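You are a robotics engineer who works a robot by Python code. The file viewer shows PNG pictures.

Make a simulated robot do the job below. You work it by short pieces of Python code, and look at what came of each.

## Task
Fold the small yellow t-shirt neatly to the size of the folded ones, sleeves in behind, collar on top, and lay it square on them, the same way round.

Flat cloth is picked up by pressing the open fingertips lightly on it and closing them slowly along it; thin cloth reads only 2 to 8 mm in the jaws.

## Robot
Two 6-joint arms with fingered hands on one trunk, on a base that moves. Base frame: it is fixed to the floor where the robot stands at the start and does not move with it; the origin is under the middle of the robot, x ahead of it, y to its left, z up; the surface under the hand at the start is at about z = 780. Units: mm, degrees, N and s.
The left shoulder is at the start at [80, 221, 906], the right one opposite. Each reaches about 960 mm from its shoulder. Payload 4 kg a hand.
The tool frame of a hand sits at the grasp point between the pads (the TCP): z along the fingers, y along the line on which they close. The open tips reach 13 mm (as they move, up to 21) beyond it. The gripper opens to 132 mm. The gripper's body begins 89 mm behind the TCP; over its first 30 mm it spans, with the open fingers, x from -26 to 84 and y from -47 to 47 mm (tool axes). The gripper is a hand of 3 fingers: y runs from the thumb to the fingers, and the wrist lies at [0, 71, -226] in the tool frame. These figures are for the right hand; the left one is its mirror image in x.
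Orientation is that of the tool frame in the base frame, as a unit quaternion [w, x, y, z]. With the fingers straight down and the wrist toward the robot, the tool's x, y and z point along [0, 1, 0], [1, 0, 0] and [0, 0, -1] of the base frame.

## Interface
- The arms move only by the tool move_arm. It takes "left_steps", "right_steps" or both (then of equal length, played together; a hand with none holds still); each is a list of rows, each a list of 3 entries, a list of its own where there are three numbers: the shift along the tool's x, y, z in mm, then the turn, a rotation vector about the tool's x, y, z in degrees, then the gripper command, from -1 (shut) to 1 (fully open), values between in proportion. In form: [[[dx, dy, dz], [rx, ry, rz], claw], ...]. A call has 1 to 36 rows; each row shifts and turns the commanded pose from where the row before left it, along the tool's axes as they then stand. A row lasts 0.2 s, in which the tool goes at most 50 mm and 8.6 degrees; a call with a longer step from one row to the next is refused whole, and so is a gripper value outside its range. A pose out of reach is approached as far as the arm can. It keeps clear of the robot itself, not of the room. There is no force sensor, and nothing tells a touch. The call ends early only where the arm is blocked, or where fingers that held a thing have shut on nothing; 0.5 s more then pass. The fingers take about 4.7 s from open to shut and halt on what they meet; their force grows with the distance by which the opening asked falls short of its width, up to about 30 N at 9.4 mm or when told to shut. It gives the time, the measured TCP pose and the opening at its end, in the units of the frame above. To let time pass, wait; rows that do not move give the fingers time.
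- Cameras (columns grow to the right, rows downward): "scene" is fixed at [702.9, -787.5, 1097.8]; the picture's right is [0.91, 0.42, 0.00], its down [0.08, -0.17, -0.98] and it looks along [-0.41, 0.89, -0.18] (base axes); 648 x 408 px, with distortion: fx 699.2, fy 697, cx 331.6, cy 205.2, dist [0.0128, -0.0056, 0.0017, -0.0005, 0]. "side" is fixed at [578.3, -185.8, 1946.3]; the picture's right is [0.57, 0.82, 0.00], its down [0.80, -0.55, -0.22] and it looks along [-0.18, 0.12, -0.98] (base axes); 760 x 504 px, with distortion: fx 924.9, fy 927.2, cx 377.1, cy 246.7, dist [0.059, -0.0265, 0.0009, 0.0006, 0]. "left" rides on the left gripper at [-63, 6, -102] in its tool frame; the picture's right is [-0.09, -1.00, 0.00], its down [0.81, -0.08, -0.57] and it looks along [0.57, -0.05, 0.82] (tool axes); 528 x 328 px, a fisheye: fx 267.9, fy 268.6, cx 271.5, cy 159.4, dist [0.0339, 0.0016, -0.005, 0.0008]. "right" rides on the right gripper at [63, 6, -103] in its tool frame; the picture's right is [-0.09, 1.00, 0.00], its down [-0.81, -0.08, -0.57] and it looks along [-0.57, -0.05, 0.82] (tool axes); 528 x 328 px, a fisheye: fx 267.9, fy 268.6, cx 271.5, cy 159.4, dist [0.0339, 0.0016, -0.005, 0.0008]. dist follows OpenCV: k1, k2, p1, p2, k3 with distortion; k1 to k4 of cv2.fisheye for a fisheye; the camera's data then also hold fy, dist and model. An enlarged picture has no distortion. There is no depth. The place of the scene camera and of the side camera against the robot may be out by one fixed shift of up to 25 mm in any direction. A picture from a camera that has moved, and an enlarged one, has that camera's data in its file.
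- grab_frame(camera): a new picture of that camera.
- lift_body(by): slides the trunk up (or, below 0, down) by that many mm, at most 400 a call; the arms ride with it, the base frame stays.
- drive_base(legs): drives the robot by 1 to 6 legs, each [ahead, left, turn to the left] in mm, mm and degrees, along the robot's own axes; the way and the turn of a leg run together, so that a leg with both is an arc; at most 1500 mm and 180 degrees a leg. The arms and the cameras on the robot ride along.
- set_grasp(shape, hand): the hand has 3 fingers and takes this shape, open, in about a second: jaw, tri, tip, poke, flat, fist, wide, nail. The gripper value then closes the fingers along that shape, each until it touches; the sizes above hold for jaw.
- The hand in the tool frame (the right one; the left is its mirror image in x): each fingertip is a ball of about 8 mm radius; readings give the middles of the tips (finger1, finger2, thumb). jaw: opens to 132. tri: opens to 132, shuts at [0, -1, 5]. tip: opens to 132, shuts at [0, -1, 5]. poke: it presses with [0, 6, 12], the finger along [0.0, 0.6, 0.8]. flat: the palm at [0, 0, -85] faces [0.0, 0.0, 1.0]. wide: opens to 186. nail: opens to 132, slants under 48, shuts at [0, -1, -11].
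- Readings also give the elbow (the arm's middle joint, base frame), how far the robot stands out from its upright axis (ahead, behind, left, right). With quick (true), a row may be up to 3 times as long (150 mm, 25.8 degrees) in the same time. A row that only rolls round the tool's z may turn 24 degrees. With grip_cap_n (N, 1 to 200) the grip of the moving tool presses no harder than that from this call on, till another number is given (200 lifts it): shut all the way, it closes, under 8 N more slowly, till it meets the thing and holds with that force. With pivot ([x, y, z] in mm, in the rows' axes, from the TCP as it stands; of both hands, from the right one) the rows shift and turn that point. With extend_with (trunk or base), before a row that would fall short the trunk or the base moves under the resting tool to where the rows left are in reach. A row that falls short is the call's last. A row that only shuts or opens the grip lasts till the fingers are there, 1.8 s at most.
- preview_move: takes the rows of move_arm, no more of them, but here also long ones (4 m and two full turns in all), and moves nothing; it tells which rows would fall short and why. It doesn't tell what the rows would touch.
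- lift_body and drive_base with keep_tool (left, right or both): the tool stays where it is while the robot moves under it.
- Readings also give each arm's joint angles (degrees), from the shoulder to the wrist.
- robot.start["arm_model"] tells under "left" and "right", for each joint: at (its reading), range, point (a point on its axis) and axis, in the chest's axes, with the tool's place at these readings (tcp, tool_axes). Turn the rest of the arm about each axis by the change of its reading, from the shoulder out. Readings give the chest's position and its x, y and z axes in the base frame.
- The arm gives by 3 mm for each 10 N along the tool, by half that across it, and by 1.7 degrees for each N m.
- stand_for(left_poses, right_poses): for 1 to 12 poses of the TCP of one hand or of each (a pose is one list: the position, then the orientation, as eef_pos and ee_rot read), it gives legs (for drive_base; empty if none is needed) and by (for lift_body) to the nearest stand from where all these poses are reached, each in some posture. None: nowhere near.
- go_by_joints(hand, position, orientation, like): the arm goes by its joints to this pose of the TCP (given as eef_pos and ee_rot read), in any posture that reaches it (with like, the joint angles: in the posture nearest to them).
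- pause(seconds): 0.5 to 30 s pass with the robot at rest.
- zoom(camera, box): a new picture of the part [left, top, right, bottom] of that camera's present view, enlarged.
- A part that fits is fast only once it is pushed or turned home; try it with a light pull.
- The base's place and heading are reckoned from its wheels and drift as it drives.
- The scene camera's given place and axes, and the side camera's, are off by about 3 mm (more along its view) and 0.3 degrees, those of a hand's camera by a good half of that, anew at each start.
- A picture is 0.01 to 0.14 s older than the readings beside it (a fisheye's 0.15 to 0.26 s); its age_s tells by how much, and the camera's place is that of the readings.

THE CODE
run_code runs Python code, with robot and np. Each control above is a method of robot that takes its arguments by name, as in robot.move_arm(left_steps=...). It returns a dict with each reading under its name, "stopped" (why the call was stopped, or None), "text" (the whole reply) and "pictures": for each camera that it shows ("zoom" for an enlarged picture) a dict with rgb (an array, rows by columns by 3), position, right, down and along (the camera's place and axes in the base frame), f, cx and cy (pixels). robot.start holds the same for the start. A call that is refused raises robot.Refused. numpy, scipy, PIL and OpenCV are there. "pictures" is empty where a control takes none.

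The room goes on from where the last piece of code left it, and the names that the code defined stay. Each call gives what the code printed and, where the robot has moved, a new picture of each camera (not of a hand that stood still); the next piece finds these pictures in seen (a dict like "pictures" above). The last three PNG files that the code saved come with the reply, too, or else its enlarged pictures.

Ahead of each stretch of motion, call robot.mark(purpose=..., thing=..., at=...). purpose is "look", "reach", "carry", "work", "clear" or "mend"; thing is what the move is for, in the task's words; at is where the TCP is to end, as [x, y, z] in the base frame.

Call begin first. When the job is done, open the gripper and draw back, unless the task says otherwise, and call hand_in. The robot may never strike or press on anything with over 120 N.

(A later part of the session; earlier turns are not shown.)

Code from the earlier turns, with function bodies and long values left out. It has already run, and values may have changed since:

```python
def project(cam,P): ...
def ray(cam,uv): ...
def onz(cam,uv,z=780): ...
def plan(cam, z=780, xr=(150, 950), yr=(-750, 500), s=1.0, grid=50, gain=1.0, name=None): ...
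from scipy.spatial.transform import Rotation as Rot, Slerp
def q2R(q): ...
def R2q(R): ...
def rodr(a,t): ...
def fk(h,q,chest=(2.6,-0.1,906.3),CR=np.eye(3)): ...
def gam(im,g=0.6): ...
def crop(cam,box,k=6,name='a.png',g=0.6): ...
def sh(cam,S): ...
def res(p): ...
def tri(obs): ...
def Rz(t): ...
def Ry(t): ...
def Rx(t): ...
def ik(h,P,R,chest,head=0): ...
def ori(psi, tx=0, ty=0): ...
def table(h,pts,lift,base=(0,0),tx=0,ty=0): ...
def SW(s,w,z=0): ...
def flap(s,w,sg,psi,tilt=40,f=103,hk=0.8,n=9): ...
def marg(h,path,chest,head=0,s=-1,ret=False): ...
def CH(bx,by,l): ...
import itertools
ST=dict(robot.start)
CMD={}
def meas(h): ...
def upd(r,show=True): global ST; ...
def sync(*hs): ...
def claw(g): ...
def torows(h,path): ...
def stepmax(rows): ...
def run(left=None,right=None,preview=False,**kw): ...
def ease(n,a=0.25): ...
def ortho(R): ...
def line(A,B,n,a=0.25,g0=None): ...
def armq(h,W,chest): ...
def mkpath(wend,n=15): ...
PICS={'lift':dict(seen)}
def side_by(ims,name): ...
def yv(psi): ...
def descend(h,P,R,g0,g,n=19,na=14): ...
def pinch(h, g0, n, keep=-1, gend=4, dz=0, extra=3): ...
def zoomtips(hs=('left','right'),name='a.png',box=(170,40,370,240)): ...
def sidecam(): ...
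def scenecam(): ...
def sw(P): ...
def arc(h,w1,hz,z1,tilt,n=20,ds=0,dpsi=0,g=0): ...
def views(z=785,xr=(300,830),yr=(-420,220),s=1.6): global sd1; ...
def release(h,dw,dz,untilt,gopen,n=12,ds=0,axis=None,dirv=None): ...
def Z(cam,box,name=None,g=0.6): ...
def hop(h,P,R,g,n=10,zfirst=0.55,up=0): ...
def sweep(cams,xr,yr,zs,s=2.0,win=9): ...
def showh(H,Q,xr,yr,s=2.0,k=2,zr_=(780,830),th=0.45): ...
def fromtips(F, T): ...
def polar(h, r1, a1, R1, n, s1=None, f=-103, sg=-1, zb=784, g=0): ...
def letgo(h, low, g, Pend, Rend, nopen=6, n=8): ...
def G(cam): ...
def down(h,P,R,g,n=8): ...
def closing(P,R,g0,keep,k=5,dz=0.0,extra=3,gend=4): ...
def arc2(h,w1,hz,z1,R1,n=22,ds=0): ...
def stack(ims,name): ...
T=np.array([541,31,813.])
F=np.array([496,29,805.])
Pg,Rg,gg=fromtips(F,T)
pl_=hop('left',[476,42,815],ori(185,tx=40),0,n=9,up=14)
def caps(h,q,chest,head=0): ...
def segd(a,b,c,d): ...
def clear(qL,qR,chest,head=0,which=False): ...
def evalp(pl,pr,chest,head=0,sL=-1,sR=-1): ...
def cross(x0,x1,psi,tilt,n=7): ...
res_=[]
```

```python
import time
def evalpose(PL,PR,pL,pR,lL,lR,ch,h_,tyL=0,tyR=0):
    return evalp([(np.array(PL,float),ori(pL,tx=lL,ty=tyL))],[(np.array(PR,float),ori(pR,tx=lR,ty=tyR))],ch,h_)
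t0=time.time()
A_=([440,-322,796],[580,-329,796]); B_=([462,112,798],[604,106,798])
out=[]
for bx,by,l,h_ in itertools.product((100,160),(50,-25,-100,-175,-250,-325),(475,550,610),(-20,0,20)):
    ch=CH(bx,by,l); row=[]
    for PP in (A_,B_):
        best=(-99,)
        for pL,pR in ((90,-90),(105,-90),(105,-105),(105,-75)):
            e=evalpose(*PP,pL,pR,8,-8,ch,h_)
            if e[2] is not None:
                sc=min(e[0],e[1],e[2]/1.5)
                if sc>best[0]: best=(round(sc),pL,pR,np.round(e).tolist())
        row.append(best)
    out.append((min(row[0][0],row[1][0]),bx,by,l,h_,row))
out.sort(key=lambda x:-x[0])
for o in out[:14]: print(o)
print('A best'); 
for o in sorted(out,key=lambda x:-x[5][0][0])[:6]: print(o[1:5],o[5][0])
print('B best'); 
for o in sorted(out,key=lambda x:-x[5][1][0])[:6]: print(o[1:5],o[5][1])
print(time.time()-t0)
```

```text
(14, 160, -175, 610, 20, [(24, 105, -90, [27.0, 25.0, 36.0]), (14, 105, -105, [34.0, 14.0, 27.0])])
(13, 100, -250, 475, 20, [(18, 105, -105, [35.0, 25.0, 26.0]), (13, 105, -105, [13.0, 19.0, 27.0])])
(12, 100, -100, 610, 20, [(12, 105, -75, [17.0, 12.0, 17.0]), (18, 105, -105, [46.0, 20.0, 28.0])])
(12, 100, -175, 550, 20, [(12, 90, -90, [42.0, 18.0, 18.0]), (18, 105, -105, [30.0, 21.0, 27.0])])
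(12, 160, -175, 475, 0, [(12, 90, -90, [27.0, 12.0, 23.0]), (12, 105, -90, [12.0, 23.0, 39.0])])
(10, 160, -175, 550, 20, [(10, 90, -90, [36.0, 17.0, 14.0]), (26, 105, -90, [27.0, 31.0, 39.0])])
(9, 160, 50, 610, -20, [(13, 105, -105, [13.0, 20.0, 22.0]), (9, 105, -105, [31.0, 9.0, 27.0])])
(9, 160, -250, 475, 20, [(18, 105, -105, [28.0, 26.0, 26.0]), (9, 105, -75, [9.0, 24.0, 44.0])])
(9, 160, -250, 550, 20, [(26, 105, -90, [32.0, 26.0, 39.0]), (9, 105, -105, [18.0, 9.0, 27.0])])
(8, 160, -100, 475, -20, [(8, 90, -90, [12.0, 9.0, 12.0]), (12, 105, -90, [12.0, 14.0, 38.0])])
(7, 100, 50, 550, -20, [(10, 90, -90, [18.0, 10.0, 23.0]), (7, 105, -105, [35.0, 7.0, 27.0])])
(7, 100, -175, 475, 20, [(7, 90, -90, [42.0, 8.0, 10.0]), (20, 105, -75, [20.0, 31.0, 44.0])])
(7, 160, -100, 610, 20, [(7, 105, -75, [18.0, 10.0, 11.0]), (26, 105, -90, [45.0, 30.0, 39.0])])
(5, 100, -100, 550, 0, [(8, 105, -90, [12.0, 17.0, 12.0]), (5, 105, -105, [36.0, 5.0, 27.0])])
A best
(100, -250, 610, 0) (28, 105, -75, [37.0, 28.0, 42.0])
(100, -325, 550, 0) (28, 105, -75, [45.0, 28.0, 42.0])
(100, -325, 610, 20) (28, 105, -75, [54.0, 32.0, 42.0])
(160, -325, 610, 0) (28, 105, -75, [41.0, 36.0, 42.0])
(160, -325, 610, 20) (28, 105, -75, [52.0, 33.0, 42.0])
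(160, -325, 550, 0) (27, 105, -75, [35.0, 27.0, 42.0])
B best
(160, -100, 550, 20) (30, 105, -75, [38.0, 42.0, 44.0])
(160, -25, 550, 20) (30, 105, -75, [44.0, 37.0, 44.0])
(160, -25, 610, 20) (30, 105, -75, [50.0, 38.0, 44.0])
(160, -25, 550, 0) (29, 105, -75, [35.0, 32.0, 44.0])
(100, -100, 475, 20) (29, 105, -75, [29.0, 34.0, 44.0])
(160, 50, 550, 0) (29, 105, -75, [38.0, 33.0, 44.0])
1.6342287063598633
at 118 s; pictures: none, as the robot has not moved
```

```python
def crossp(P0_,P1,psi0,psi1,l0,l1,lm,ty1=0,n=9,hz=190):
    out=[]; P0_=np.array(P0_,float); P1=np.array(P1,float)
    for t in np.linspace(0,1,n):
        a=np.pi*t; k=(1-np.cos(a))/2
        out.append((P0_+(P1-P0_)*k+[0,0,hz*np.sin(a)],ori(psi0+(psi1-psi0)*t,tx=l0+(l1-l0)*t+lm*np.sin(a),ty=ty1*t)))
    return out
out=[]
for bx,by,l,h_ in ((101,-99,550,0),(101,-99,500,0),(150,-150,550,0),(150,-150,520,0),(130,-175,560,20),(150,-175,560,15)):
    ch=CH(bx,by,l); best=[]
    for pL,pR,lL,lR,lm in itertools.product((95,105),(-90,-100),(8,14),(-8,0,-14),(0,10)):
        e=evalp(crossp(A_[0],B_[0],pL,pL,lL,lL,lm),crossp(A_[1],B_[1],pR,pR,lR,lR,0),ch,h_)
        if e[2] is not None: best.append((round(min(e[0],e[1],e[2]/1.5)),pL,pR,lL,lR,lm,np.round(e).tolist()))
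    best.sort(key=lambda x:-x[0]); print((bx,by,l,h_),best[:3])
def layp(y,psi,t0,t1,ty,n=7):
    return [(np.array([520-255*t,y+18*t,830+255*np.cos(np.pi/2*t)]),ori(psi,tx=t0+(t1-t0)*t,ty=ty)) for t in np.linspace(0,1,n)]
out=[]
for bx,by,l,h_ in itertools.product((-100,-40,20,80),(-300,-380,-460,-540),(550,620,680),(0,-15,15)):
    ch=CH(bx,by,l)
    for (tl,tr) in ((35,15),(35,30),(20,0)):
        e=evalp(layp(-495,12,tl,tl,-10),layp(-637,172,tr,tr,10),ch,h_)
        if e[2] is not None: out.append((round(min(e[0],e[1],e[2]/1.5)),bx,by,l,h_,tl,tr,np.round(e).tolist()))
out.sort(key=lambda x:-x[0])
for o in out[:20]: print(o)
```

```text
(101, -99, 550, 0) [(2, 95, -100, 8, 0, 0, [15.0, 16.0, 3.0]), (2, 95, -100, 14, 0, 10, [11.0, 16.0, 3.0]), (2, 105, -100, 8, 0, 0, [12.0, 16.0, 3.0])]
(101, -99, 500, 0) [(-8, 95, -100, 8, 0, 0, [8.0, 10.0, -12.0]), (-8, 105, -100, 8, 0, 0, [7.0, 10.0, -12.0]), (-9, 95, -90, 8, 0, 0, [8.0, 4.0, -13.0])]
(150, -150, 550, 0) [(8, 95, -90, 8, 0, 0, [8.0, 14.0, 15.0]), (7, 105, -90, 8, 0, 0, [7.0, 14.0, 19.0]), (7, 105, -100, 8, 0, 0, [7.0, 18.0, 17.0])]
(150, -150, 520, 0) [(4, 95, -90, 8, -8, 0, [4.0, 5.0, 9.0]), (4, 95, -90, 8, 0, 0, [4.0, 10.0, 11.0]), (4, 95, -100, 8, -8, 0, [4.0, 11.0, 9.0])]
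(130, -175, 560, 20) [(13, 95, -90, 14, 0, 10, [16.0, 14.0, 19.0]), (12, 95, -90, 14, 0, 0, [19.0, 14.0, 19.0]), (12, 105, -90, 14, 0, 0, [18.0, 14.0, 18.0])]
(150, -175, 560, 15) [(15, 105, -90, 8, 0, 0, [15.0, 16.0, 23.0]), (14, 95, -90, 14, 0, 0, [14.0, 16.0, 23.0]), (14, 95, -100, 14, -8, 0, [14.0, 16.0, 22.0])]
(17, -40, -300, 680, 0, 35, 30, [20.0, 17.0, 27.0])
(16, 80, -300, 680, -15, 35, 30, [16.0, 22.0, 27.0])
(15, 20, -300, 680, -15, 35, 30, [16.0, 15.0, 27.0])
(13, -100, -300, 620, 15, 35, 30, [20.0, 13.0, 22.0])
(13, -100, -300, 680, 0, 35, 30, [23.0, 13.0, 27.0])
(13, 20, -300, 680, 0, 35, 30, [18.0, 13.0, 26.0])
(12, -40, -300, 680, 15, 35, 15, [24.0, 12.0, 18.0])
(11, -100, -460, 680, 0, 35, 30, [12.0, 11.0, 27.0])
(11, -100, -540, 680, 15, 35, 15, [11.0, 17.0, 24.0])
(11, -100, -540, 680, 15, 35, 30, [11.0, 28.0, 27.0])
(11, -40, -300, 680, -15, 35, 30, [17.0, 11.0, 27.0])
(10, -100, -300, 680, 15, 35, 30, [10.0, 22.0, 26.0])
(10, -40, -460, 680, 0, 35, 30, [10.0, 12.0, 27.0])
(10, 80, -460, 680, -15, 35, 15, [10.0, 11.0, 24.0])
(9, -100, -300, 680, -15, 35, 30, [18.0, 9.0, 27.0])
(9, -100, -460, 680, -15, 35, 15, [9.0, 9.0, 24.0])
(9, -100, -460, 680, -15, 35, 30, [9.0, 13.0, 27.0])
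(9, -40, -300, 620, 0, 35, 30, [11.0, 9.0, 27.0])
(8, -100, -300, 680, 15, 35, 15, [10.0, 8.0, 24.0])
(8, -40, -460, 680, -15, 35, 15, [8.0, 9.0, 24.0])
at 118 s; pictures: none, as the robot has not moved
```

```python
pl_=line((*CMD['left'],0),([487,39,815],ori(185,tx=40),0),3)
save=CMD['left']; CMD['left']=pl_[-1][:2]
pl_+=letgo('left',+1,28,[440,10,915],ori(190,tx=22)); CMD['left']=save
robot.mark(purpose='clear',thing='far sleeve of the small yellow t-shirt',at=[440,10,915])
r=run(left=pl_)
sd1=sidecam(); PICS['strip']=dict(side=sd1,L=G('left'),R=G('right'),sc=scenecam())
plan(sd1,z=786,xr=(380,680),yr=(-420,220),s=1.7,grid=20,gain=1.6,name='a.png')
Z('scene',(260,260,600,408),'b.png');
```

```text
t 121.7 stopped None chest [101.2, -99.9, 1456.4] base [101.4, -99.1, 0.3]
left [439.6   9.7 913.5] gap 27.8 tips [[-12.1, 22.8, 5.0], [12.4, 20.9, 5.2], [0.0, -23.0, 4.6]] q [-49.0, -33.9, 0.0, 125.5, -56.9, -61.4, -104.7]  err [-0.4 -0.3 -1.5] 0.5 deg
right [ 560.1 -325.1  880.8] gap 25.9 tips [[11.7, 20.9, 5.9], [-12.1, 20.9, 4.9], [0.2, -21.7, 3.6]] q [9.8, -17.5, 0.0, 113.2, 36.0, -55.0, 122.2]  err [ 0.1 -0.1  0.8] 0.2 deg
at 122 s; pictures: scene, left, side, a.png, b.png
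```

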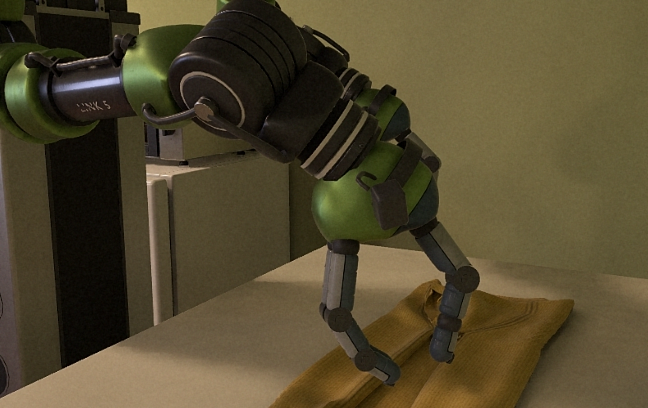

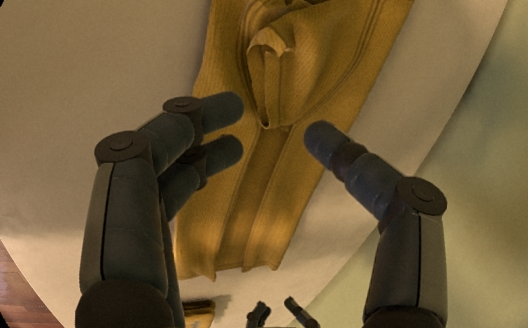

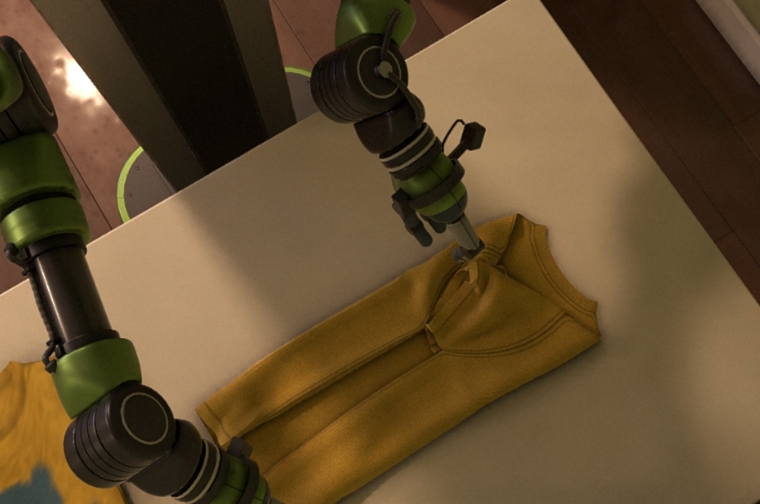

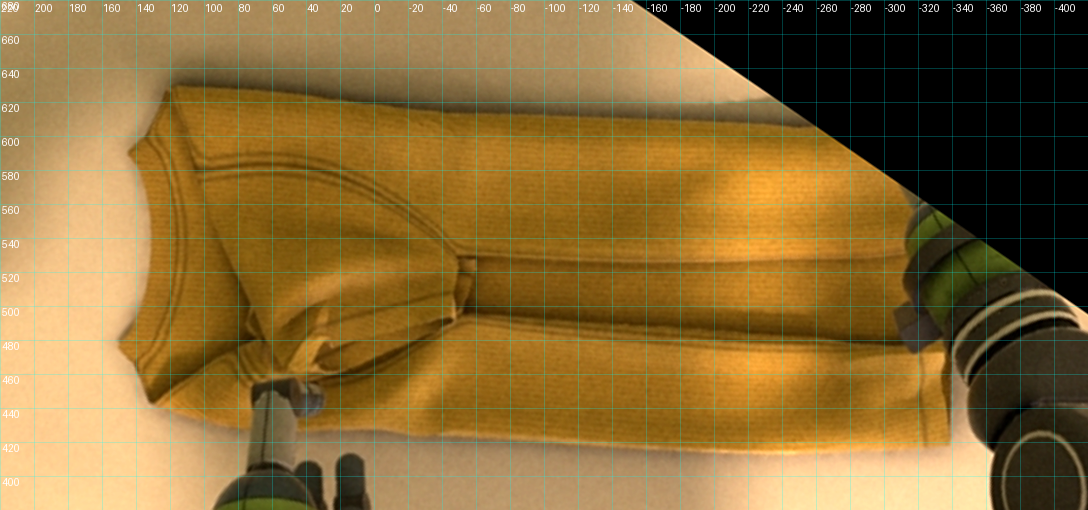

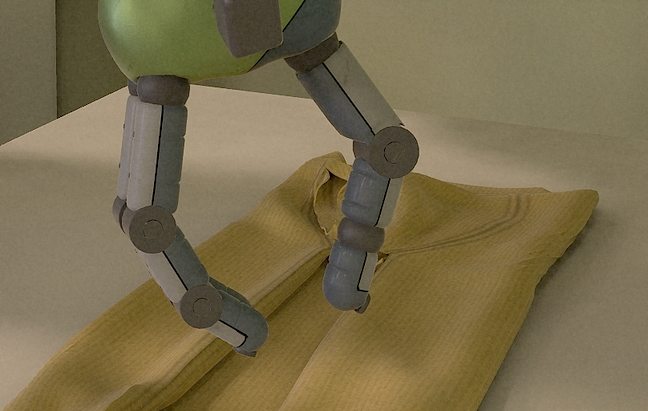

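```python
robot.mark(purpose='reach',thing='hem of the small yellow t-shirt (stand for the cross fold)',at=[650,-275,881])
r=robot.drive_base(legs=[[39,-82,15]]); upd(r,False); sync(); upd(r)
c=np.array(ST['chest position']); hd=ST['robot x, y, heading'][2]
cr=G('right'); plan(cr,z=786,xr=(380,660),yr=(-400,-200),s=3,grid=20,gain=1.6,name='b.png')
plan(PICS['strip']['R'],z=786,xr=(380,660),yr=(-400,-200),s=3,grid=20,gain=1.6,name='a.png');
```

```text
t 123.1 stopped None chest [148.7, -171.9, 1456.4] base [149.8, -175.7, 15.2]
left [448.6  20.5 913.7] gap 27.8 tips [[-12.1, 22.8, 5.0], [12.4, 20.9, 5.2], [0.0, -23.0, 4.6]] q [-49.0, -33.9, 0.0, 125.5, -57.0, -61.4, -104.7]  err [0. 0. 0.] 0.0 deg
right [ 651.2 -272.2  882. ] gap 25.9 tips [[11.7, 20.9, 5.9], [-12.1, 20.9, 4.9], [0.2, -21.7, 3.6]] q [9.8, -17.5, 0.0, 113.2, 36.0, -55.0, 122.2]  err [0. 0. 0.] 0.0 deg
at 123 s; pictures: scene, right, left, side, b.png, a.png
```

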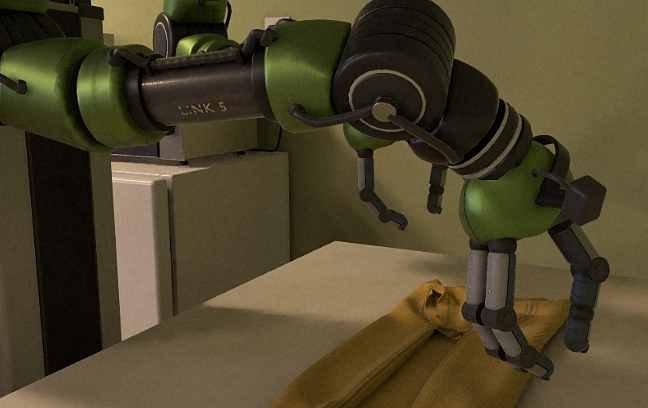

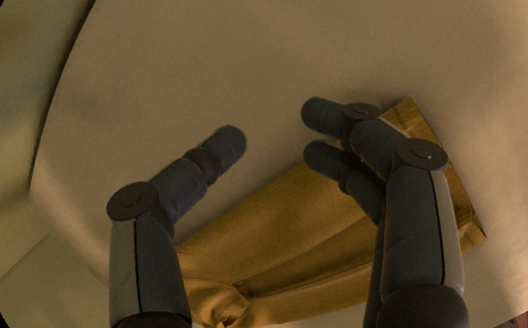

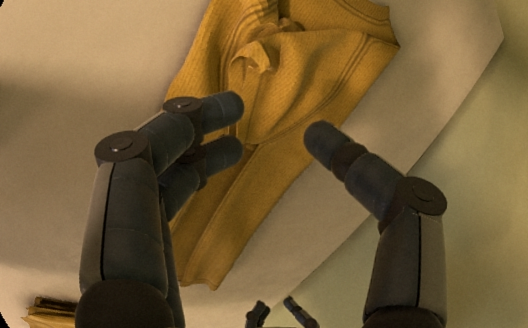

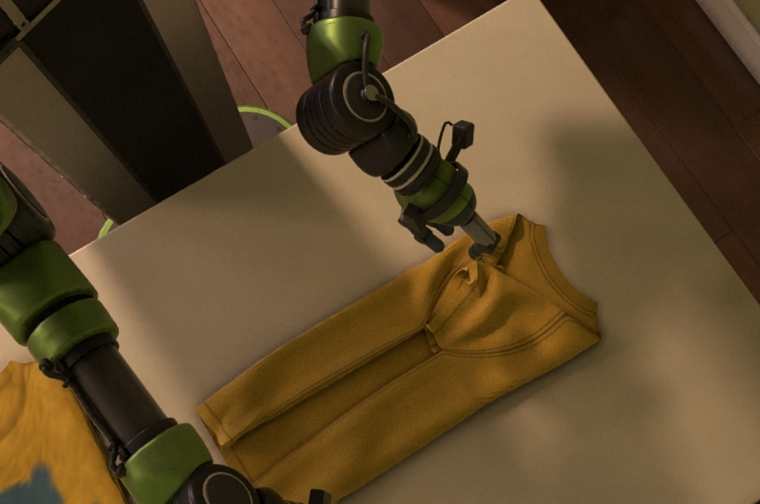

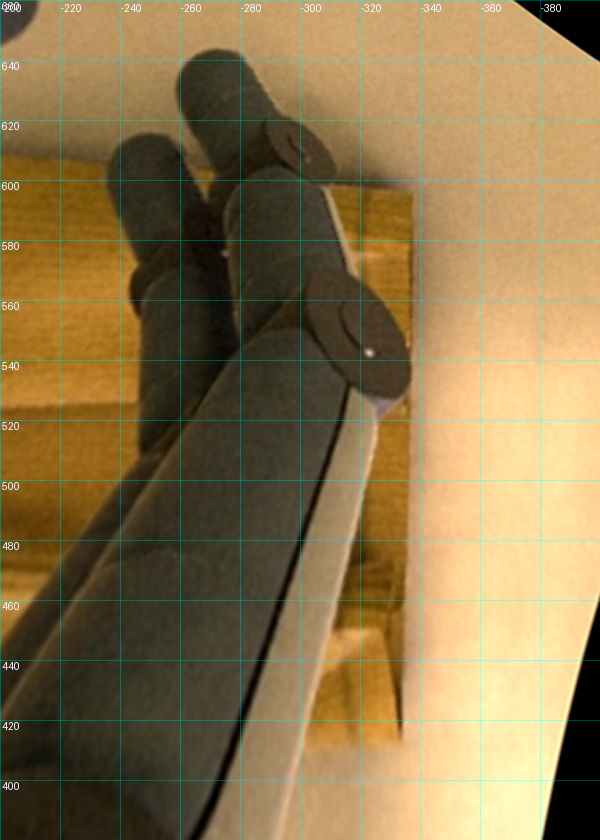

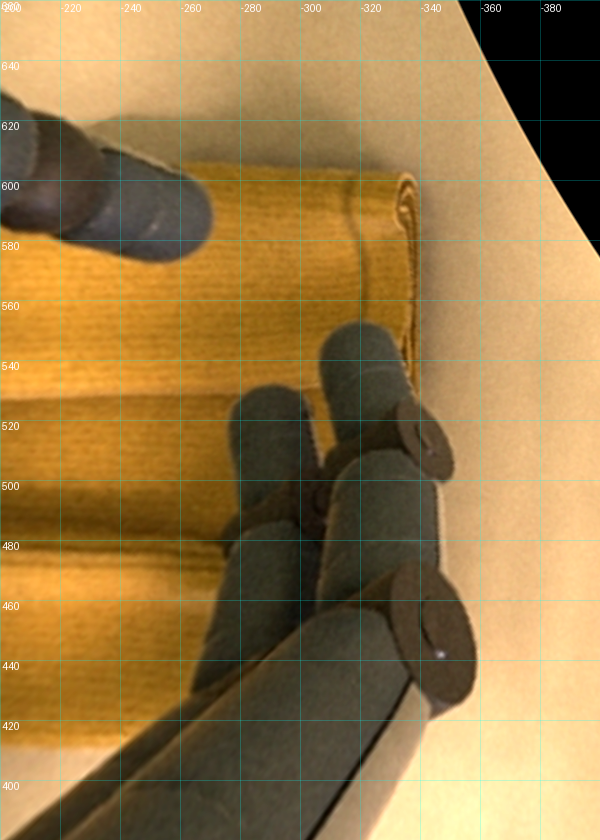

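```python
PRh=np.array([577,-318,850.]); RRh=ori(-92,tx=-3)
pr_=line((*CMD['right'],26),(PRh,RRh,26),10)
m,qs=marg('right',[x[:2] for x in pr_],c,hd,ret=True); print(m,qs[-1],stepmax(torows('right',pr_)))
PLh=np.array([438,-315,875.]); RLh=ori(97,tx=9)
so=[x for x in ik('left',PLh,RLh,c,hd) if x[2]==0]; print(so)
qt=[x for x in so if x[3]==-1][0][0]; qa=np.array(ST['left_joint angles'])
for t in np.linspace(0,1,11):
    q=qa+(qt-qa)*t; P,R,pt,_=fk('left',q,c,Rz(np.radians(hd))); print(P.round(0),R[:,2].round(2),np.round(clear(q,qs[-1],c,hd,True)))
```

```text
17.18639788348949 [ 19.7 -11.7   0.  106.9  40.3 -97.8  93.3] (np.float64(12.2), np.float64(5.5))
[(array([-68.5,  -0.1,   0. ,  98.7,  15.2, -59.2, 143.9]), np.float64(28.1431509832164), 0, -1), (array([ -68.5,   -0.1,    0. ,   98.7, -164.8,   59.2,  -36.1]), np.float64(-0.822725338415836), 0, 1)]
[446.  22. 915.] [ 0.4  0.1 -0.9] [193.   3.   1.]
[468. -54. 909.] [ 0.5 -0.2 -0.9] [178.   3.   1.]
[ 492. -117.  922.] [ 0.6 -0.5 -0.7] [151.   9.   8.]
[ 517. -162.  945.] [ 0.7 -0.6 -0.5] [106.   9.   8.]
[ 540. -188.  964.] [ 0.8 -0.6 -0.3] [74.  9.  5.]
[ 559. -199.  971.] [ 0.9 -0.4 -0.2] [56.  9.  5.]
[ 568. -205.  961.] [ 0.9 -0.2 -0.2] [49.  9.  5.]
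[ 561. -214.  938.] [ 0.9 -0.  -0.4] [41.  9.  8.]
[ 537. -234.  908.] [ 0.8  0.1 -0.6] [27.  9.  8.]
[ 494. -268.  883.] [ 0.5  0.1 -0.9] [24.  6.  5.]
[ 439. -314.  875.] [ 0.2 -0.  -1. ] [5. 5. 2.]
at 123 s; pictures: none, as the robot has not moved
```

```python
def qof(h,P,R,ch=None,h_=None):
    so=[x for x in ik(h,P,R,c if ch is None else ch,hd if h_ is None else h_) if x[2]==0 and x[3]==-1]; return so[0][0],so[0][1]
for zl_,zr_ in ((796,796),(860,860),(860,880)):
  for pL,lL in ((97,9),(105,9),(97,15),(105,15)):
    row=[]
    for pR,lR in ((-92,-3),(-92,-10),(-82,-3),(-100,-10)):
        a,ma=qof('left',[438,-320,zl_],ori(pL,tx=lL)); b,mb=qof('right',[577,-324,zr_],ori(pR,tx=lR)); row.append((round(ma),round(mb),np.round(clear(a,b,c,hd,True)).astype(int).tolist()))
    print(zl_,zr_,pL,lL,row)
```

```text
796 796 97 9 [(32, 23, [18, 6, 7]), (32, 18, [23, 3, 2]), (32, 17, [23, 3, 2]), (32, 23, [23, 3, 2])]
796 796 105 9 [(20, 23, [22, 3, 2]), (20, 18, [23, 3, 1]), (20, 17, [22, 3, 2]), (20, 23, [22, 3, 2])]
796 796 97 15 [(29, 23, [26, 3, 2]), (29, 18, [18, 3, 1]), (29, 17, [26, 3, 2]), (29, 23, [23, 3, 1])]
796 796 105 15 [(16, 23, [27, 3, 2]), (16, 18, [14, 3, 1]), (16, 17, [22, 3, 1]), (16, 23, [19, 3, 1])]
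860 860 97 9 [(28, 15, [18, 3, 2]), (28, 10, [16, 4, 2]), (28, 9, [17, 4, 2]), (28, 15, [17, 4, 2])]
860 860 105 9 [(18, 15, [15, 3, 2]), (18, 10, [12, 3, 1]), (18, 9, [14, 3, 2]), (18, 15, [14, 3, 2])]
860 860 97 15 [(27, 15, [16, 3, 2]), (27, 10, [4, 3, 1]), (27, 9, [14, 3, 1]), (27, 15, [10, 3, 1])]
860 860 105 15 [(15, 15, [13, 3, 2]), (15, 10, [-4, 3, 1]), (15, 9, [6, 3, 1]), (15, 15, [2, 3, 1])]
860 880 97 9 [(28, 13, [18, 3, 2]), (28, 8, [17, 3, 2]), (28, 6, [17, 3, 2]), (28, 13, [17, 3, 2])]
860 880 105 9 [(18, 13, [15, 3, 2]), (18, 8, [12, 3, 1]), (18, 6, [15, 3, 2]), (18, 13, [14, 3, 2])]
860 880 97 15 [(27, 13, [16, 3, 2]), (27, 8, [3, 3, 1]), (27, 6, [13, 3, 1]), (27, 13, [10, 3, 1])]
860 880 105 15 [(15, 13, [13, 3, 1]), (15, 8, [-4, 3, 1]), (15, 6, [5, 3, 1]), (15, 13, [2, 3, 1])]
at 123 s; pictures: none, as the robot has not moved
```

```python
PRh=np.array([577,-320,858.]); RRh=ori(-92,tx=-5)
robot.mark(purpose='reach',thing='far corner of the hem',at=PRh.tolist())
r=run(right=line((*CMD['right'],26),(PRh,RRh,26),9))
PLh=np.array([428,-290,858.]); RLh=ori(97,tx=9); qt,_=qof('left',PLh,RLh)
qa=np.array(ST['left_joint angles']); qr=np.array(ST['right_joint angles'])
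print([round(clear(qa+(qt-qa)*t,qr,c,hd)) for t in np.linspace(0,1,21)])
robot.mark(purpose='reach',thing='near corner of the hem',at=PLh.tolist())
try:
    r=robot.go_by_joints(hand='left',position=PLh.tolist(),orientation=R2q(RLh),like=qt.tolist()); CMD['left']=(PLh,RLh); upd(r)
except robot.Refused as e: print('refused',e)
cl,cr=G('left'),G('right')
kw=dict(z=786,xr=(380,660),yr=(-400,-220),s=3,grid=20,gain=1.6)
side_by([plan(cl,**kw),plan(cr,**kw)],'a.png')
```

```text
t 125.9 stopped None chest [152.1, -174.6, 1456.4] base [150.1, -176.0, 15.2]
left [451.   18.6 913.4] gap 27.8 tips [[-12.1, 22.8, 5.0], [12.4, 20.9, 5.2], [0.0, -23.0, 4.6]] q [-49.0, -33.9, 0.0, 125.4, -57.0, -61.4, -104.7]  err [ 2.4 -1.9 -0.3] 0.3 deg
right [ 579.  -321.4  856.8] gap 25.9 tips [[11.7, 20.9, 5.9], [-12.1, 20.9, 4.9], [0.2, -21.7, 3.6]] q [19.8, -10.8, 0.0, 107.3, 40.4, -100.5, 95.7]  err [ 2.  -1.4 -1.2] 0.3 deg
[192, 185, 178, 171, 156, 132, 112, 97, 87, 77, 71, 68, 65, 59, 52, 48, 48, 44, 41, 41, 36]
t 132.0 stopped None chest [152.8, -175.5, 1456.4] base [150.1, -176.0, 15.2]
left [ 428.4 -289.6  858.4] gap 27.8 tips [[-12.1, 22.8, 5.0], [12.4, 20.9, 5.2], [0.0, -23.0, 4.6]] q [-67.7, -4.8, 0.0, 101.3, 15.9, -57.5, 142.3]  err [0.4 0.4 0.4] 0.2 deg
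right [ 578.7 -321.7  856.8] gap 25.9 tips [[11.7, 20.9, 5.9], [-12.1, 20.9, 4.9], [0.2, -21.7, 3.6]] q [19.7, -10.9, 0.0, 107.4, 40.4, -100.5, 95.7]  err [ 1.7 -1.7 -1.2] 0.3 deg
at 132 s; pictures: scene, right, left, side, a.png
```

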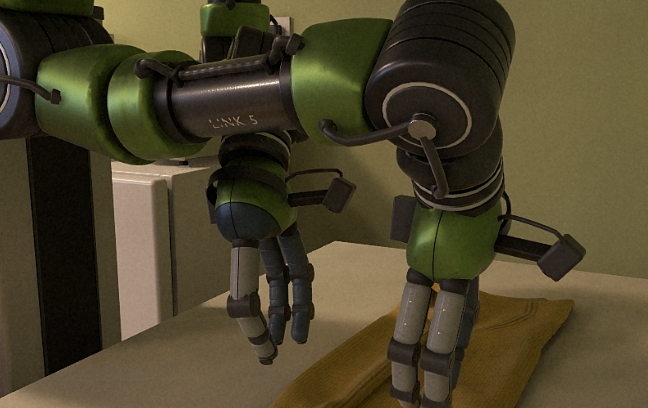

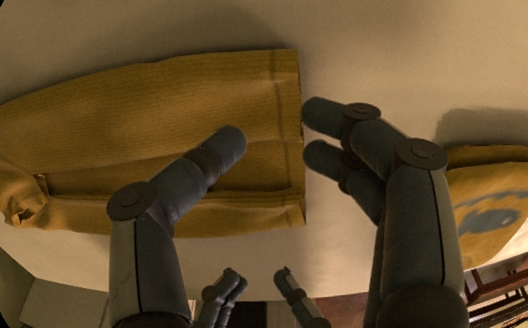

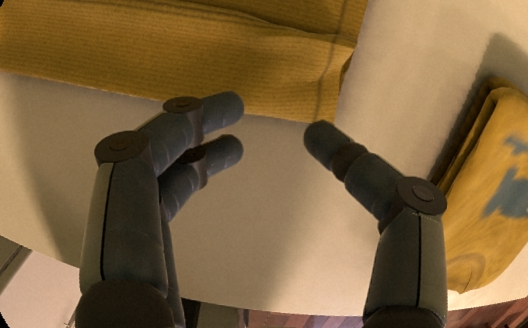

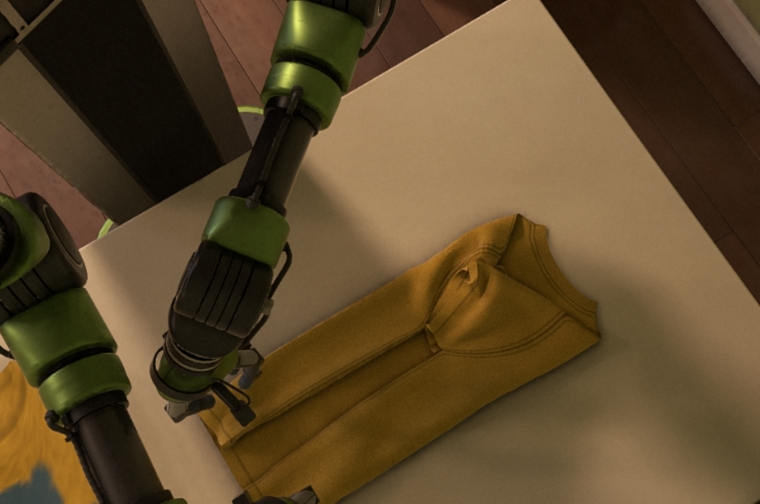

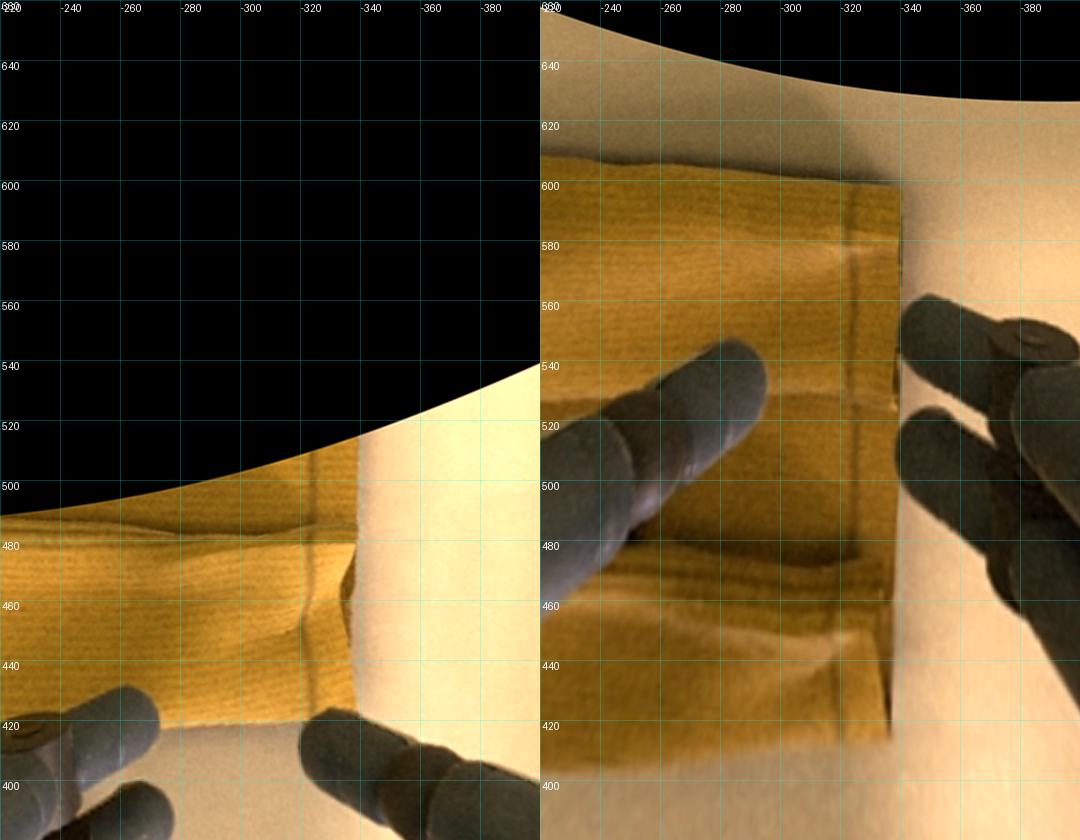

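```python
PICS['hemhover']=dict(L=cl,R=cr)
sync('right'); 
g0=28
RL=ori(95,tx=5,ty=3.5); RR=ori(-92,tx=-2,ty=1.0)
def tipsof(P,R,g,h):
    return [P+R@np.array(v) for v in ([12,g/2+7.7,5.1],[-12,g/2+7.7,5.1],[0,-g/2-8.7,4.0])]
PL=np.array([442,-335.5,0])-RL@np.array([0,-g0/2-8.7,4.0]); PL[2]=795.3
PR=np.array([577,-336.5,0])-RR@np.array([0,g0/2+7.7,5.1]); PR[2]=794.8
print(np.round(tipsof(PL,RL,g0,'left'),1),np.round(tipsof(PR,RR,g0,'right'),1))
a,ma=qof('left',PL,RL); b,mb=qof('right',PR,RR); print(ma,mb,clear(a,b,c,hd,True))
```

```text
[[ 426.2 -292.3  790.3]
 [ 450.  -290.3  792.5]
 [ 442.  -335.5  790.1]] [[ 589.  -336.9  788.9]
 [ 565.  -336.1  789.8]
 [ 578.6 -292.2  791.2]]
34.129430989103525 24.911282836826345 (np.float64(4.236640684078665), 6, 7)
at 132 s; pictures: none, as the robot has not moved
```

```python
RL=ori(103,tx=6,ty=5); RR=ori(-90,tx=-4,ty=1.0)
PL=np.array([443,-335.5,0])-RL@np.array([0,-g0/2-8.7,4.0]); PL[2]=795.5
PR=np.array([580,-336.5,0])-RR@np.array([0,g0/2+7.7,5.1]); PR[2]=794.9
print(PL,PR,np.round(tipsof(PL,RL,g0,'left'),1),np.round(tipsof(PR,RR,g0,'right'),1))
a,ma=qof('left',PL,RL); b,mb=qof('right',PR,RR); print(ma,mb,clear(a,b,c,hd,True))
def closing2(P,R,g0,keep,k=5,extra=3,more=5.0,dz=0):
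    out=[]; y=R[:,1].copy(); y[2]=0; y/=np.linalg.norm(y)
    for i in range(k+extra):
        t=min(1,(i+1)/k); g=g0+(4-g0)*t; sft=(g0-g)/2+more*np.clip((i+2-k)/2,0,1)
        out.append((P+keep*y*sft+np.array([0,0,dz*t]),R,g if g>=13 else 0))
    return out
pl_=down('left',PL,RL,g0); pl_+=[pl_[-1]]+closing2(PL,RL,g0,+1)
pr_=down('right',PR,RR,g0); pr_+=[pr_[-1]]+closing2(PR,RR,g0,-1)
print(evalp(pl_,pr_,c,hd))
print(robot.preview_move(left_steps=torows('left',pl_),right_steps=torows('right',pr_))['text'])
```

```text
[ 437.4 -313.8  795.5] [ 580.4 -314.9  794.9] [[ 421.4 -294.9  790.3]
 [ 444.6 -289.6  793.2]
 [ 443.  -335.5  790.1]] [[ 592.  -336.5  788.6]
 [ 568.  -336.5  790.3]
 [ 580.1 -292.1  791.3]]
21.14095222550324 22.158476630544797 (np.float64(6.3190518162664375), 3, 2)
(np.float64(20.87323952676303), np.float64(14.568515939877003), np.float64(5.0722561441046))
every row is in reach
left fingertips at the last pose, as now bent (base frame): [[441.0, -273.0, 793.0], [418.0, -279.0, 790.0], [439.0, -319.0, 790.0]]
right fingertips at the last pose, as now bent (base frame): [[592.0, -318.0, 788.0], [568.0, -318.0, 791.0], [580.0, -275.0, 792.0]]
at 132 s; pictures: scene, side
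```

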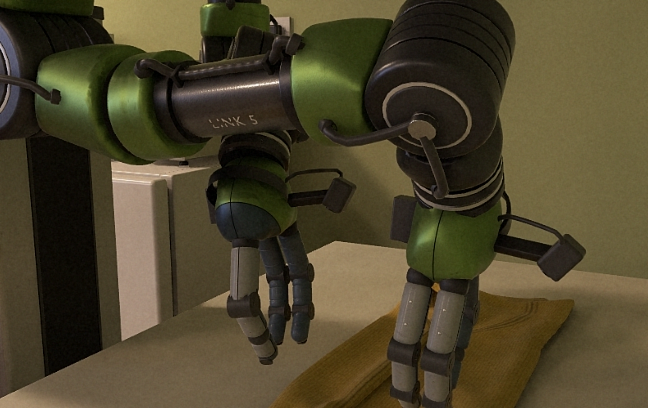

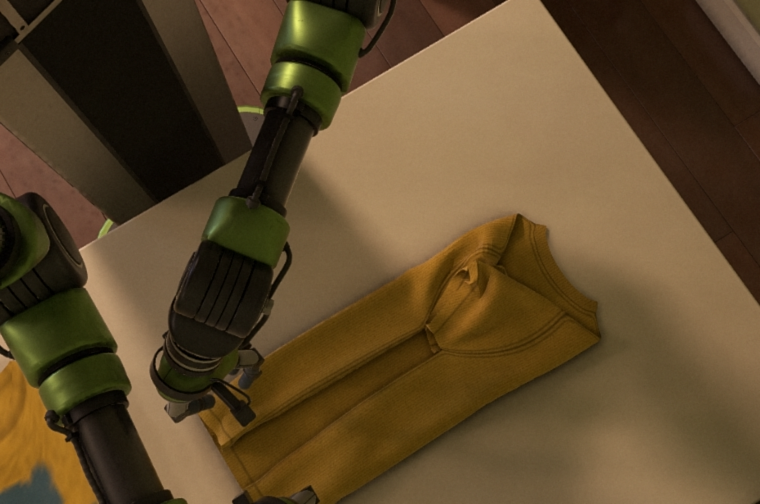

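```python
RL=ori(101,tx=6,ty=3.8)
PL=np.array([443.5,-335.5,0])-RL@np.array([0,-g0/2-8.7,4.0]); PL[2]=795.2
pl_=down('left',PL,RL,g0); pl_+=[pl_[-1]]+closing2(PL,RL,g0,+1)
print(evalp(pl_,pr_,c,hd),np.round(tipsof(PL,RL,g0,'left'),1))
robot.mark(purpose='reach',thing='pinch both corners of the hem',at=pl_[-1][0].round(0).tolist())
r=run(left=pl_,right=pr_)
zoomtips()
```

```text
(np.float64(24.634062475609284), np.float64(14.568515939877003), np.float64(10.398959407765773)) [[ 423.3 -294.2  789.7]
 [ 446.7 -289.7  792.5]
 [ 443.5 -335.5  790.2]]
t 135.6 stopped None chest [152.5, -175.8, 1456.4] base [150.1, -176.0, 15.2]
left [ 435.5 -297.   796. ] gap 10.5 tips [[-11.7, 8.0, 2.8], [11.2, 6.1, 1.9], [0.5, -5.0, -1.0]] q [-68.2, -0.1, 0.0, 86.7, 13.8, -50.8, 146.4]  err [ 0.1 -0.2  0.8] 0.1 deg
right [ 580.3 -298.6  796.3] gap 11.6 tips [[12.2, 7.9, 1.5], [-11.9, 7.8, 1.3], [-0.4, -3.7, -2.0]] q [15.9, -10.5, 0.0, 96.8, 40.7, -90.4, 89.4]  err [-0.1 -0.7  1.4] 0.4 deg
at 136 s; pictures: scene, right, left, side, a.png
```

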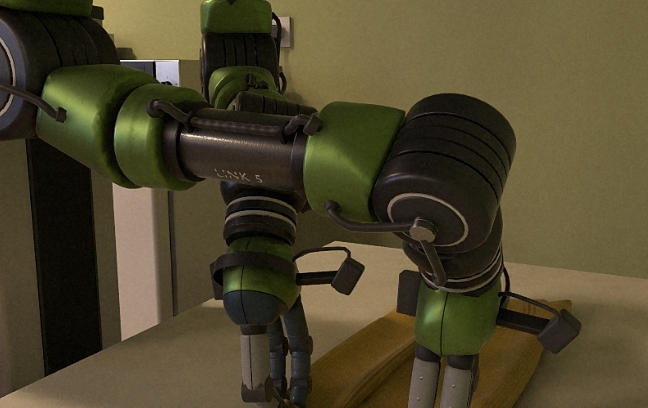

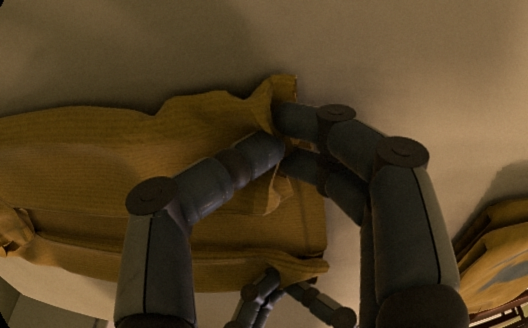

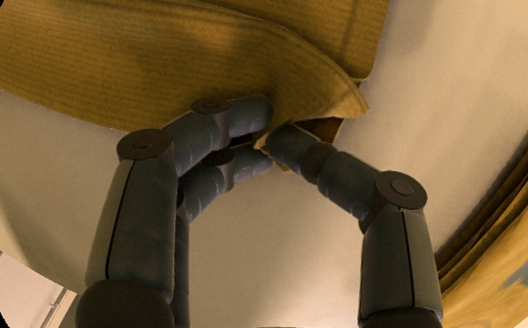

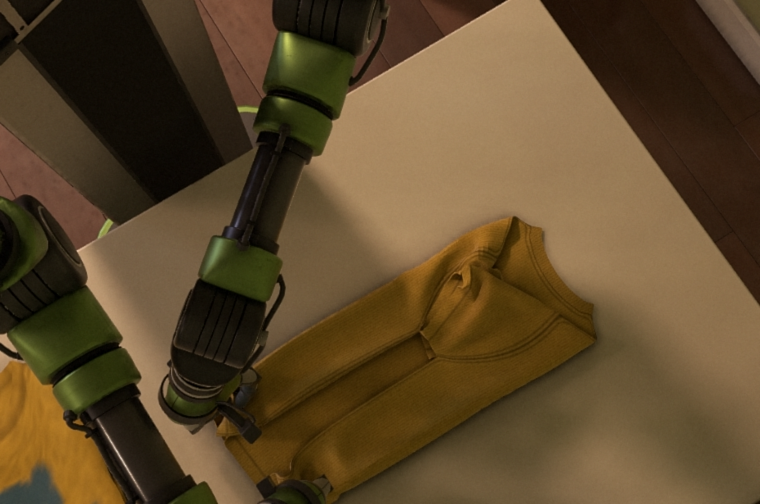

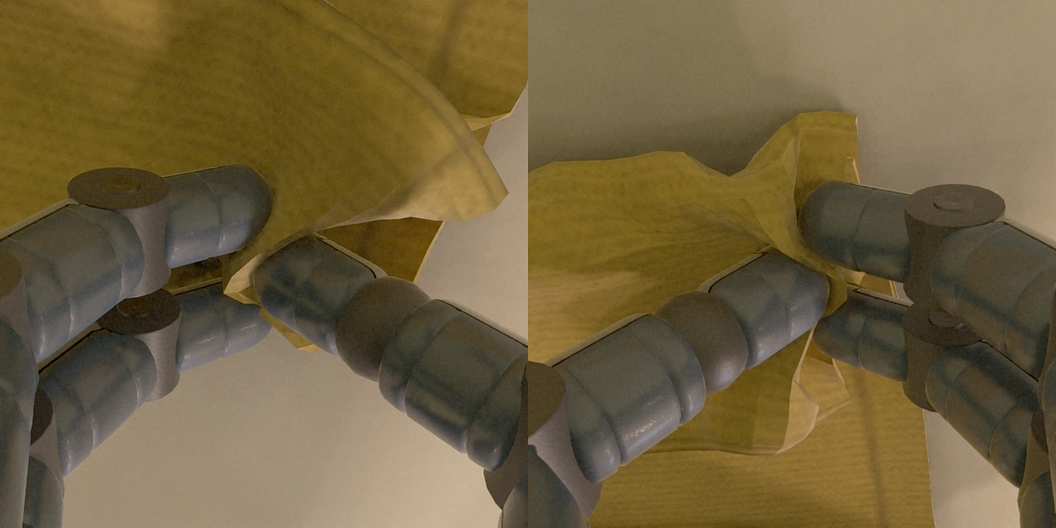

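```python
sd1=sidecam(); plan(sd1,z=786,xr=(380,680),yr=(-420,220),s=1.7,grid=20,gain=1.6,name='a.png')
def crossarc(h,P1,R1,Rm,hz,n=30):
    P0_,R0=CMD[h]; P1=np.array(P1,float); sl=Slerp([0,0.5,1],Rot.from_matrix([R0,Rm,R1])); out=[]
    for t in ease(n,0.2):
        a=np.pi*t; k=(1-np.cos(a))/2; k=0.9*k+0.1*t
        out.append((P0_+(P1-P0_)*k+[0,0,hz*np.sin(a)],sl(min(t,1)).as_matrix(),0))
    return out
for (lm,pm,rm,rl,tyL,tyR) in ((10,100,-95,-3,-15,-10),(14,100,-100,0,-15,-10),(14,100,-100,0,-25,-20),(10,100,-100,0,-20,-20)):
    pl_=crossarc('left',[455,100,826],ori(100,tx=8,ty=tyL),ori(pm,tx=lm,ty=tyL/2),195); pr_=crossarc('right',[599,96,822],ori(-95,tx=-2,ty=tyR),ori(rm,tx=rl,ty=tyR/2),195)
    print(evalp(pl_,pr_,c,hd),stepmax(torows('left',pl_)))
```

```text
(np.float64(8.305731744496683), np.float64(14.422034252574178), np.float64(20.50400278107422)) (np.float64(26.7), np.float64(1.0))
(np.float64(8.772027250649316), np.float64(17.83308222497206), np.float64(20.469069641342806)) (np.float64(26.7), np.float64(1.2))
(np.float64(3.723952257722786), np.float64(16.586337487245302), np.float64(20.402004748359786)) (np.float64(26.7), np.float64(1.5))
(np.float64(5.904213760209373), np.float64(16.586337487245302), np.float64(12.909905300338252)) (np.float64(26.7), np.float64(1.2))
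at 136 s; pictures: a.png
```

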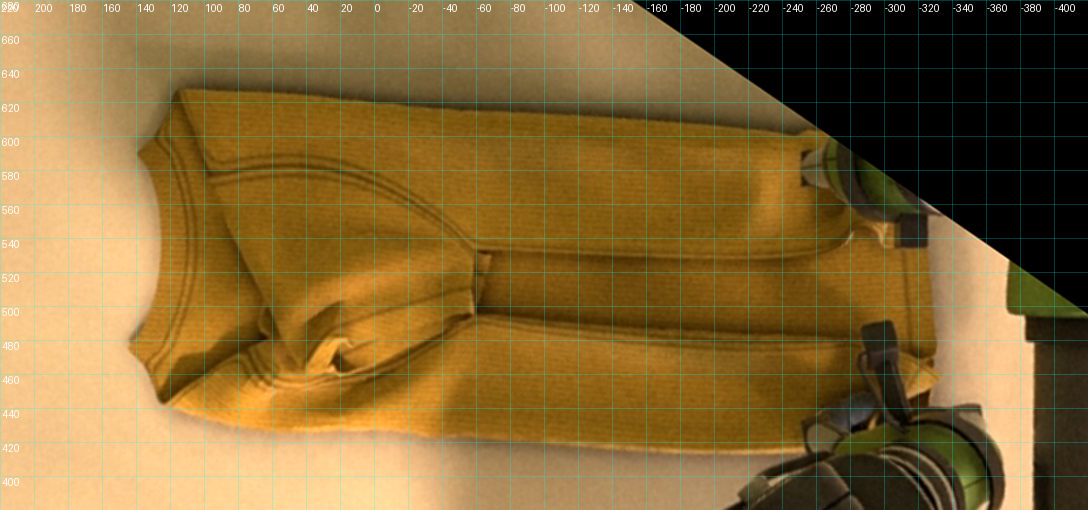

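```python
pl_=crossarc('left',[455,98,828],ori(98,tx=8,ty=-15),ori(96,tx=12,ty=-7),195); pr_=crossarc('right',[600,92,824],ori(-95,tx=-2,ty=-10),ori(-98,tx=-1,ty=-5),195)
print(evalp(pl_,pr_,c,hd))
print(robot.preview_move(left_steps=torows('left',pl_),right_steps=torows('right',pr_))['text'])
robot.mark(purpose='work',thing='fold the hem of the small yellow t-shirt up to the shoulders',at=pl_[-1][0].round(0).tolist())
r=run(left=pl_[:10],right=pr_[:10])
Z('scene',(200,170,648,408),'a.png'); zoomtips(name='b.png',box=(110,0,430,320))
```

```text
(np.float64(7.219045164365426), np.float64(16.437566969445683), np.float64(19.26560514953504))
every row is in reach
left fingertips at the last pose, as now bent (base frame): [[466.0, 106.0, 824.0], [443.0, 101.0, 823.0], [456.0, 93.0, 830.0]]
right fingertips at the last pose, as now bent (base frame): [[610.0, 83.0, 824.0], [586.0, 86.0, 824.0], [599.0, 97.0, 826.0]]
t 138.8 stopped None chest [152.9, -175.4, 1456.4] base [150.1, -176.0, 15.2]
left [ 440.  -216.3  956.8] gap 10.0 tips [[-11.7, 8.0, 2.8], [11.2, 6.1, 1.9], [0.5, -5.0, -1.0]] q [-56.5, -11.2, 0.0, 123.4, 22.1, -73.1, 137.4]  err [ 0.6 -0.5  0.2] 0.3 deg
right [ 583.5 -218.   955.9] gap 10.0 tips [[12.1, 7.9, 3.4], [-12.5, 8.5, 3.4], [-0.2, -4.3, -0.9]] q [-1.4, -8.1, 0.0, 122.2, 35.7, -98.6, 122.2]  err [-0.9 -0.1  0.3] 0.2 deg
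at 139 s; pictures: scene, right, left, side, a.png, b.png
```

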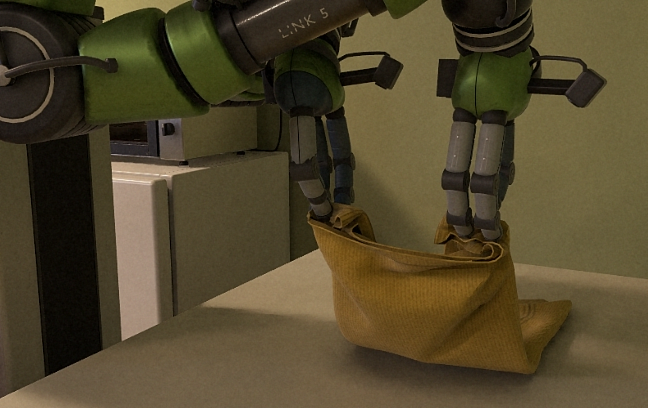

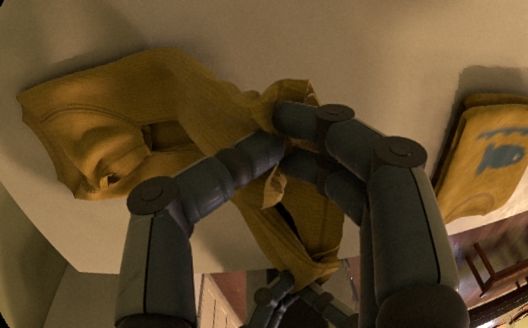

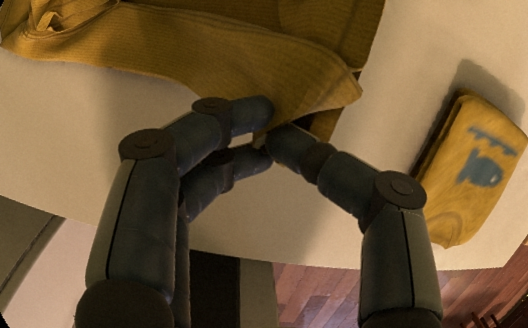

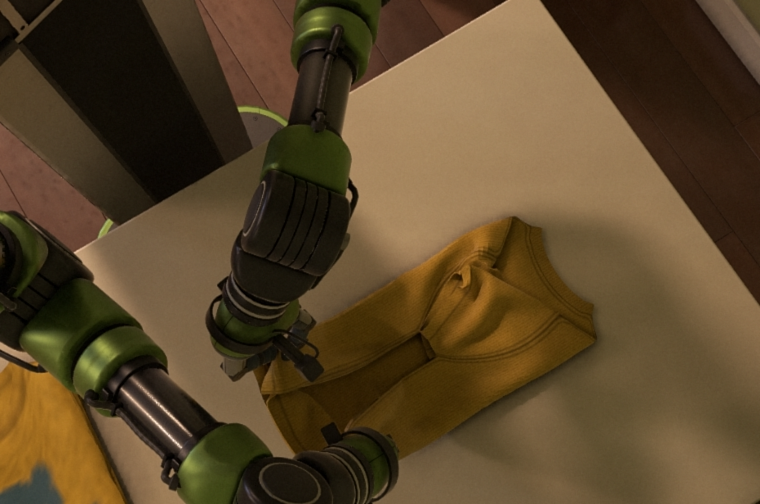

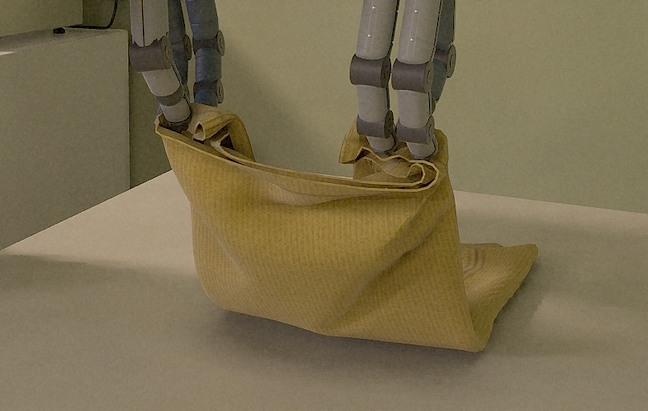

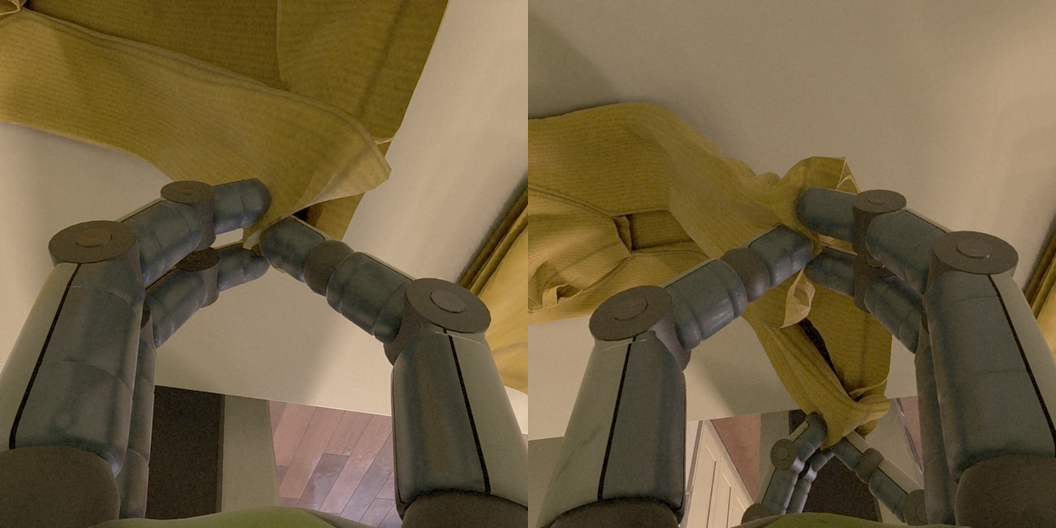

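```python
PICS['pile']=dict(L=G('left'),R=G('right'),Lz=Z('left',(400,60,528,260))[0],Rz=Z('right',(420,70,528,240))[0])
r=run(left=pl_[10:26],right=pr_[10:26])
views(xr=(380,680),s=1.7); zoomtips(name='c.png',box=(110,0,430,320))
```

```text
t 143.4 stopped None chest [153.3, -172.9, 1456.4] base [150.1, -176.0, 15.2]
left [455.3  92.7 861.8] gap 10.0 tips [[-11.7, 8.0, 2.8], [11.2, 6.1, 1.9], [0.5, -5.0, -1.0]] q [17.4, -14.3, 0.0, 106.8, 54.3, -107.5, 73.1]  err [ 0.5 -0.4  0.3] 0.2 deg
right [598.3  88.3 858. ] gap 10.0 tips [[12.1, 7.9, 3.4], [-12.5, 8.5, 3.4], [-0.2, -4.3, -0.9]] q [-38.4, 23.0, 0.0, 67.8, 17.7, -65.4, 145.3]  err [-1.5  1.1  0.5] 0.3 deg
at 144 s; pictures: scene, right, left, side, a.png, b.png, c.png
```

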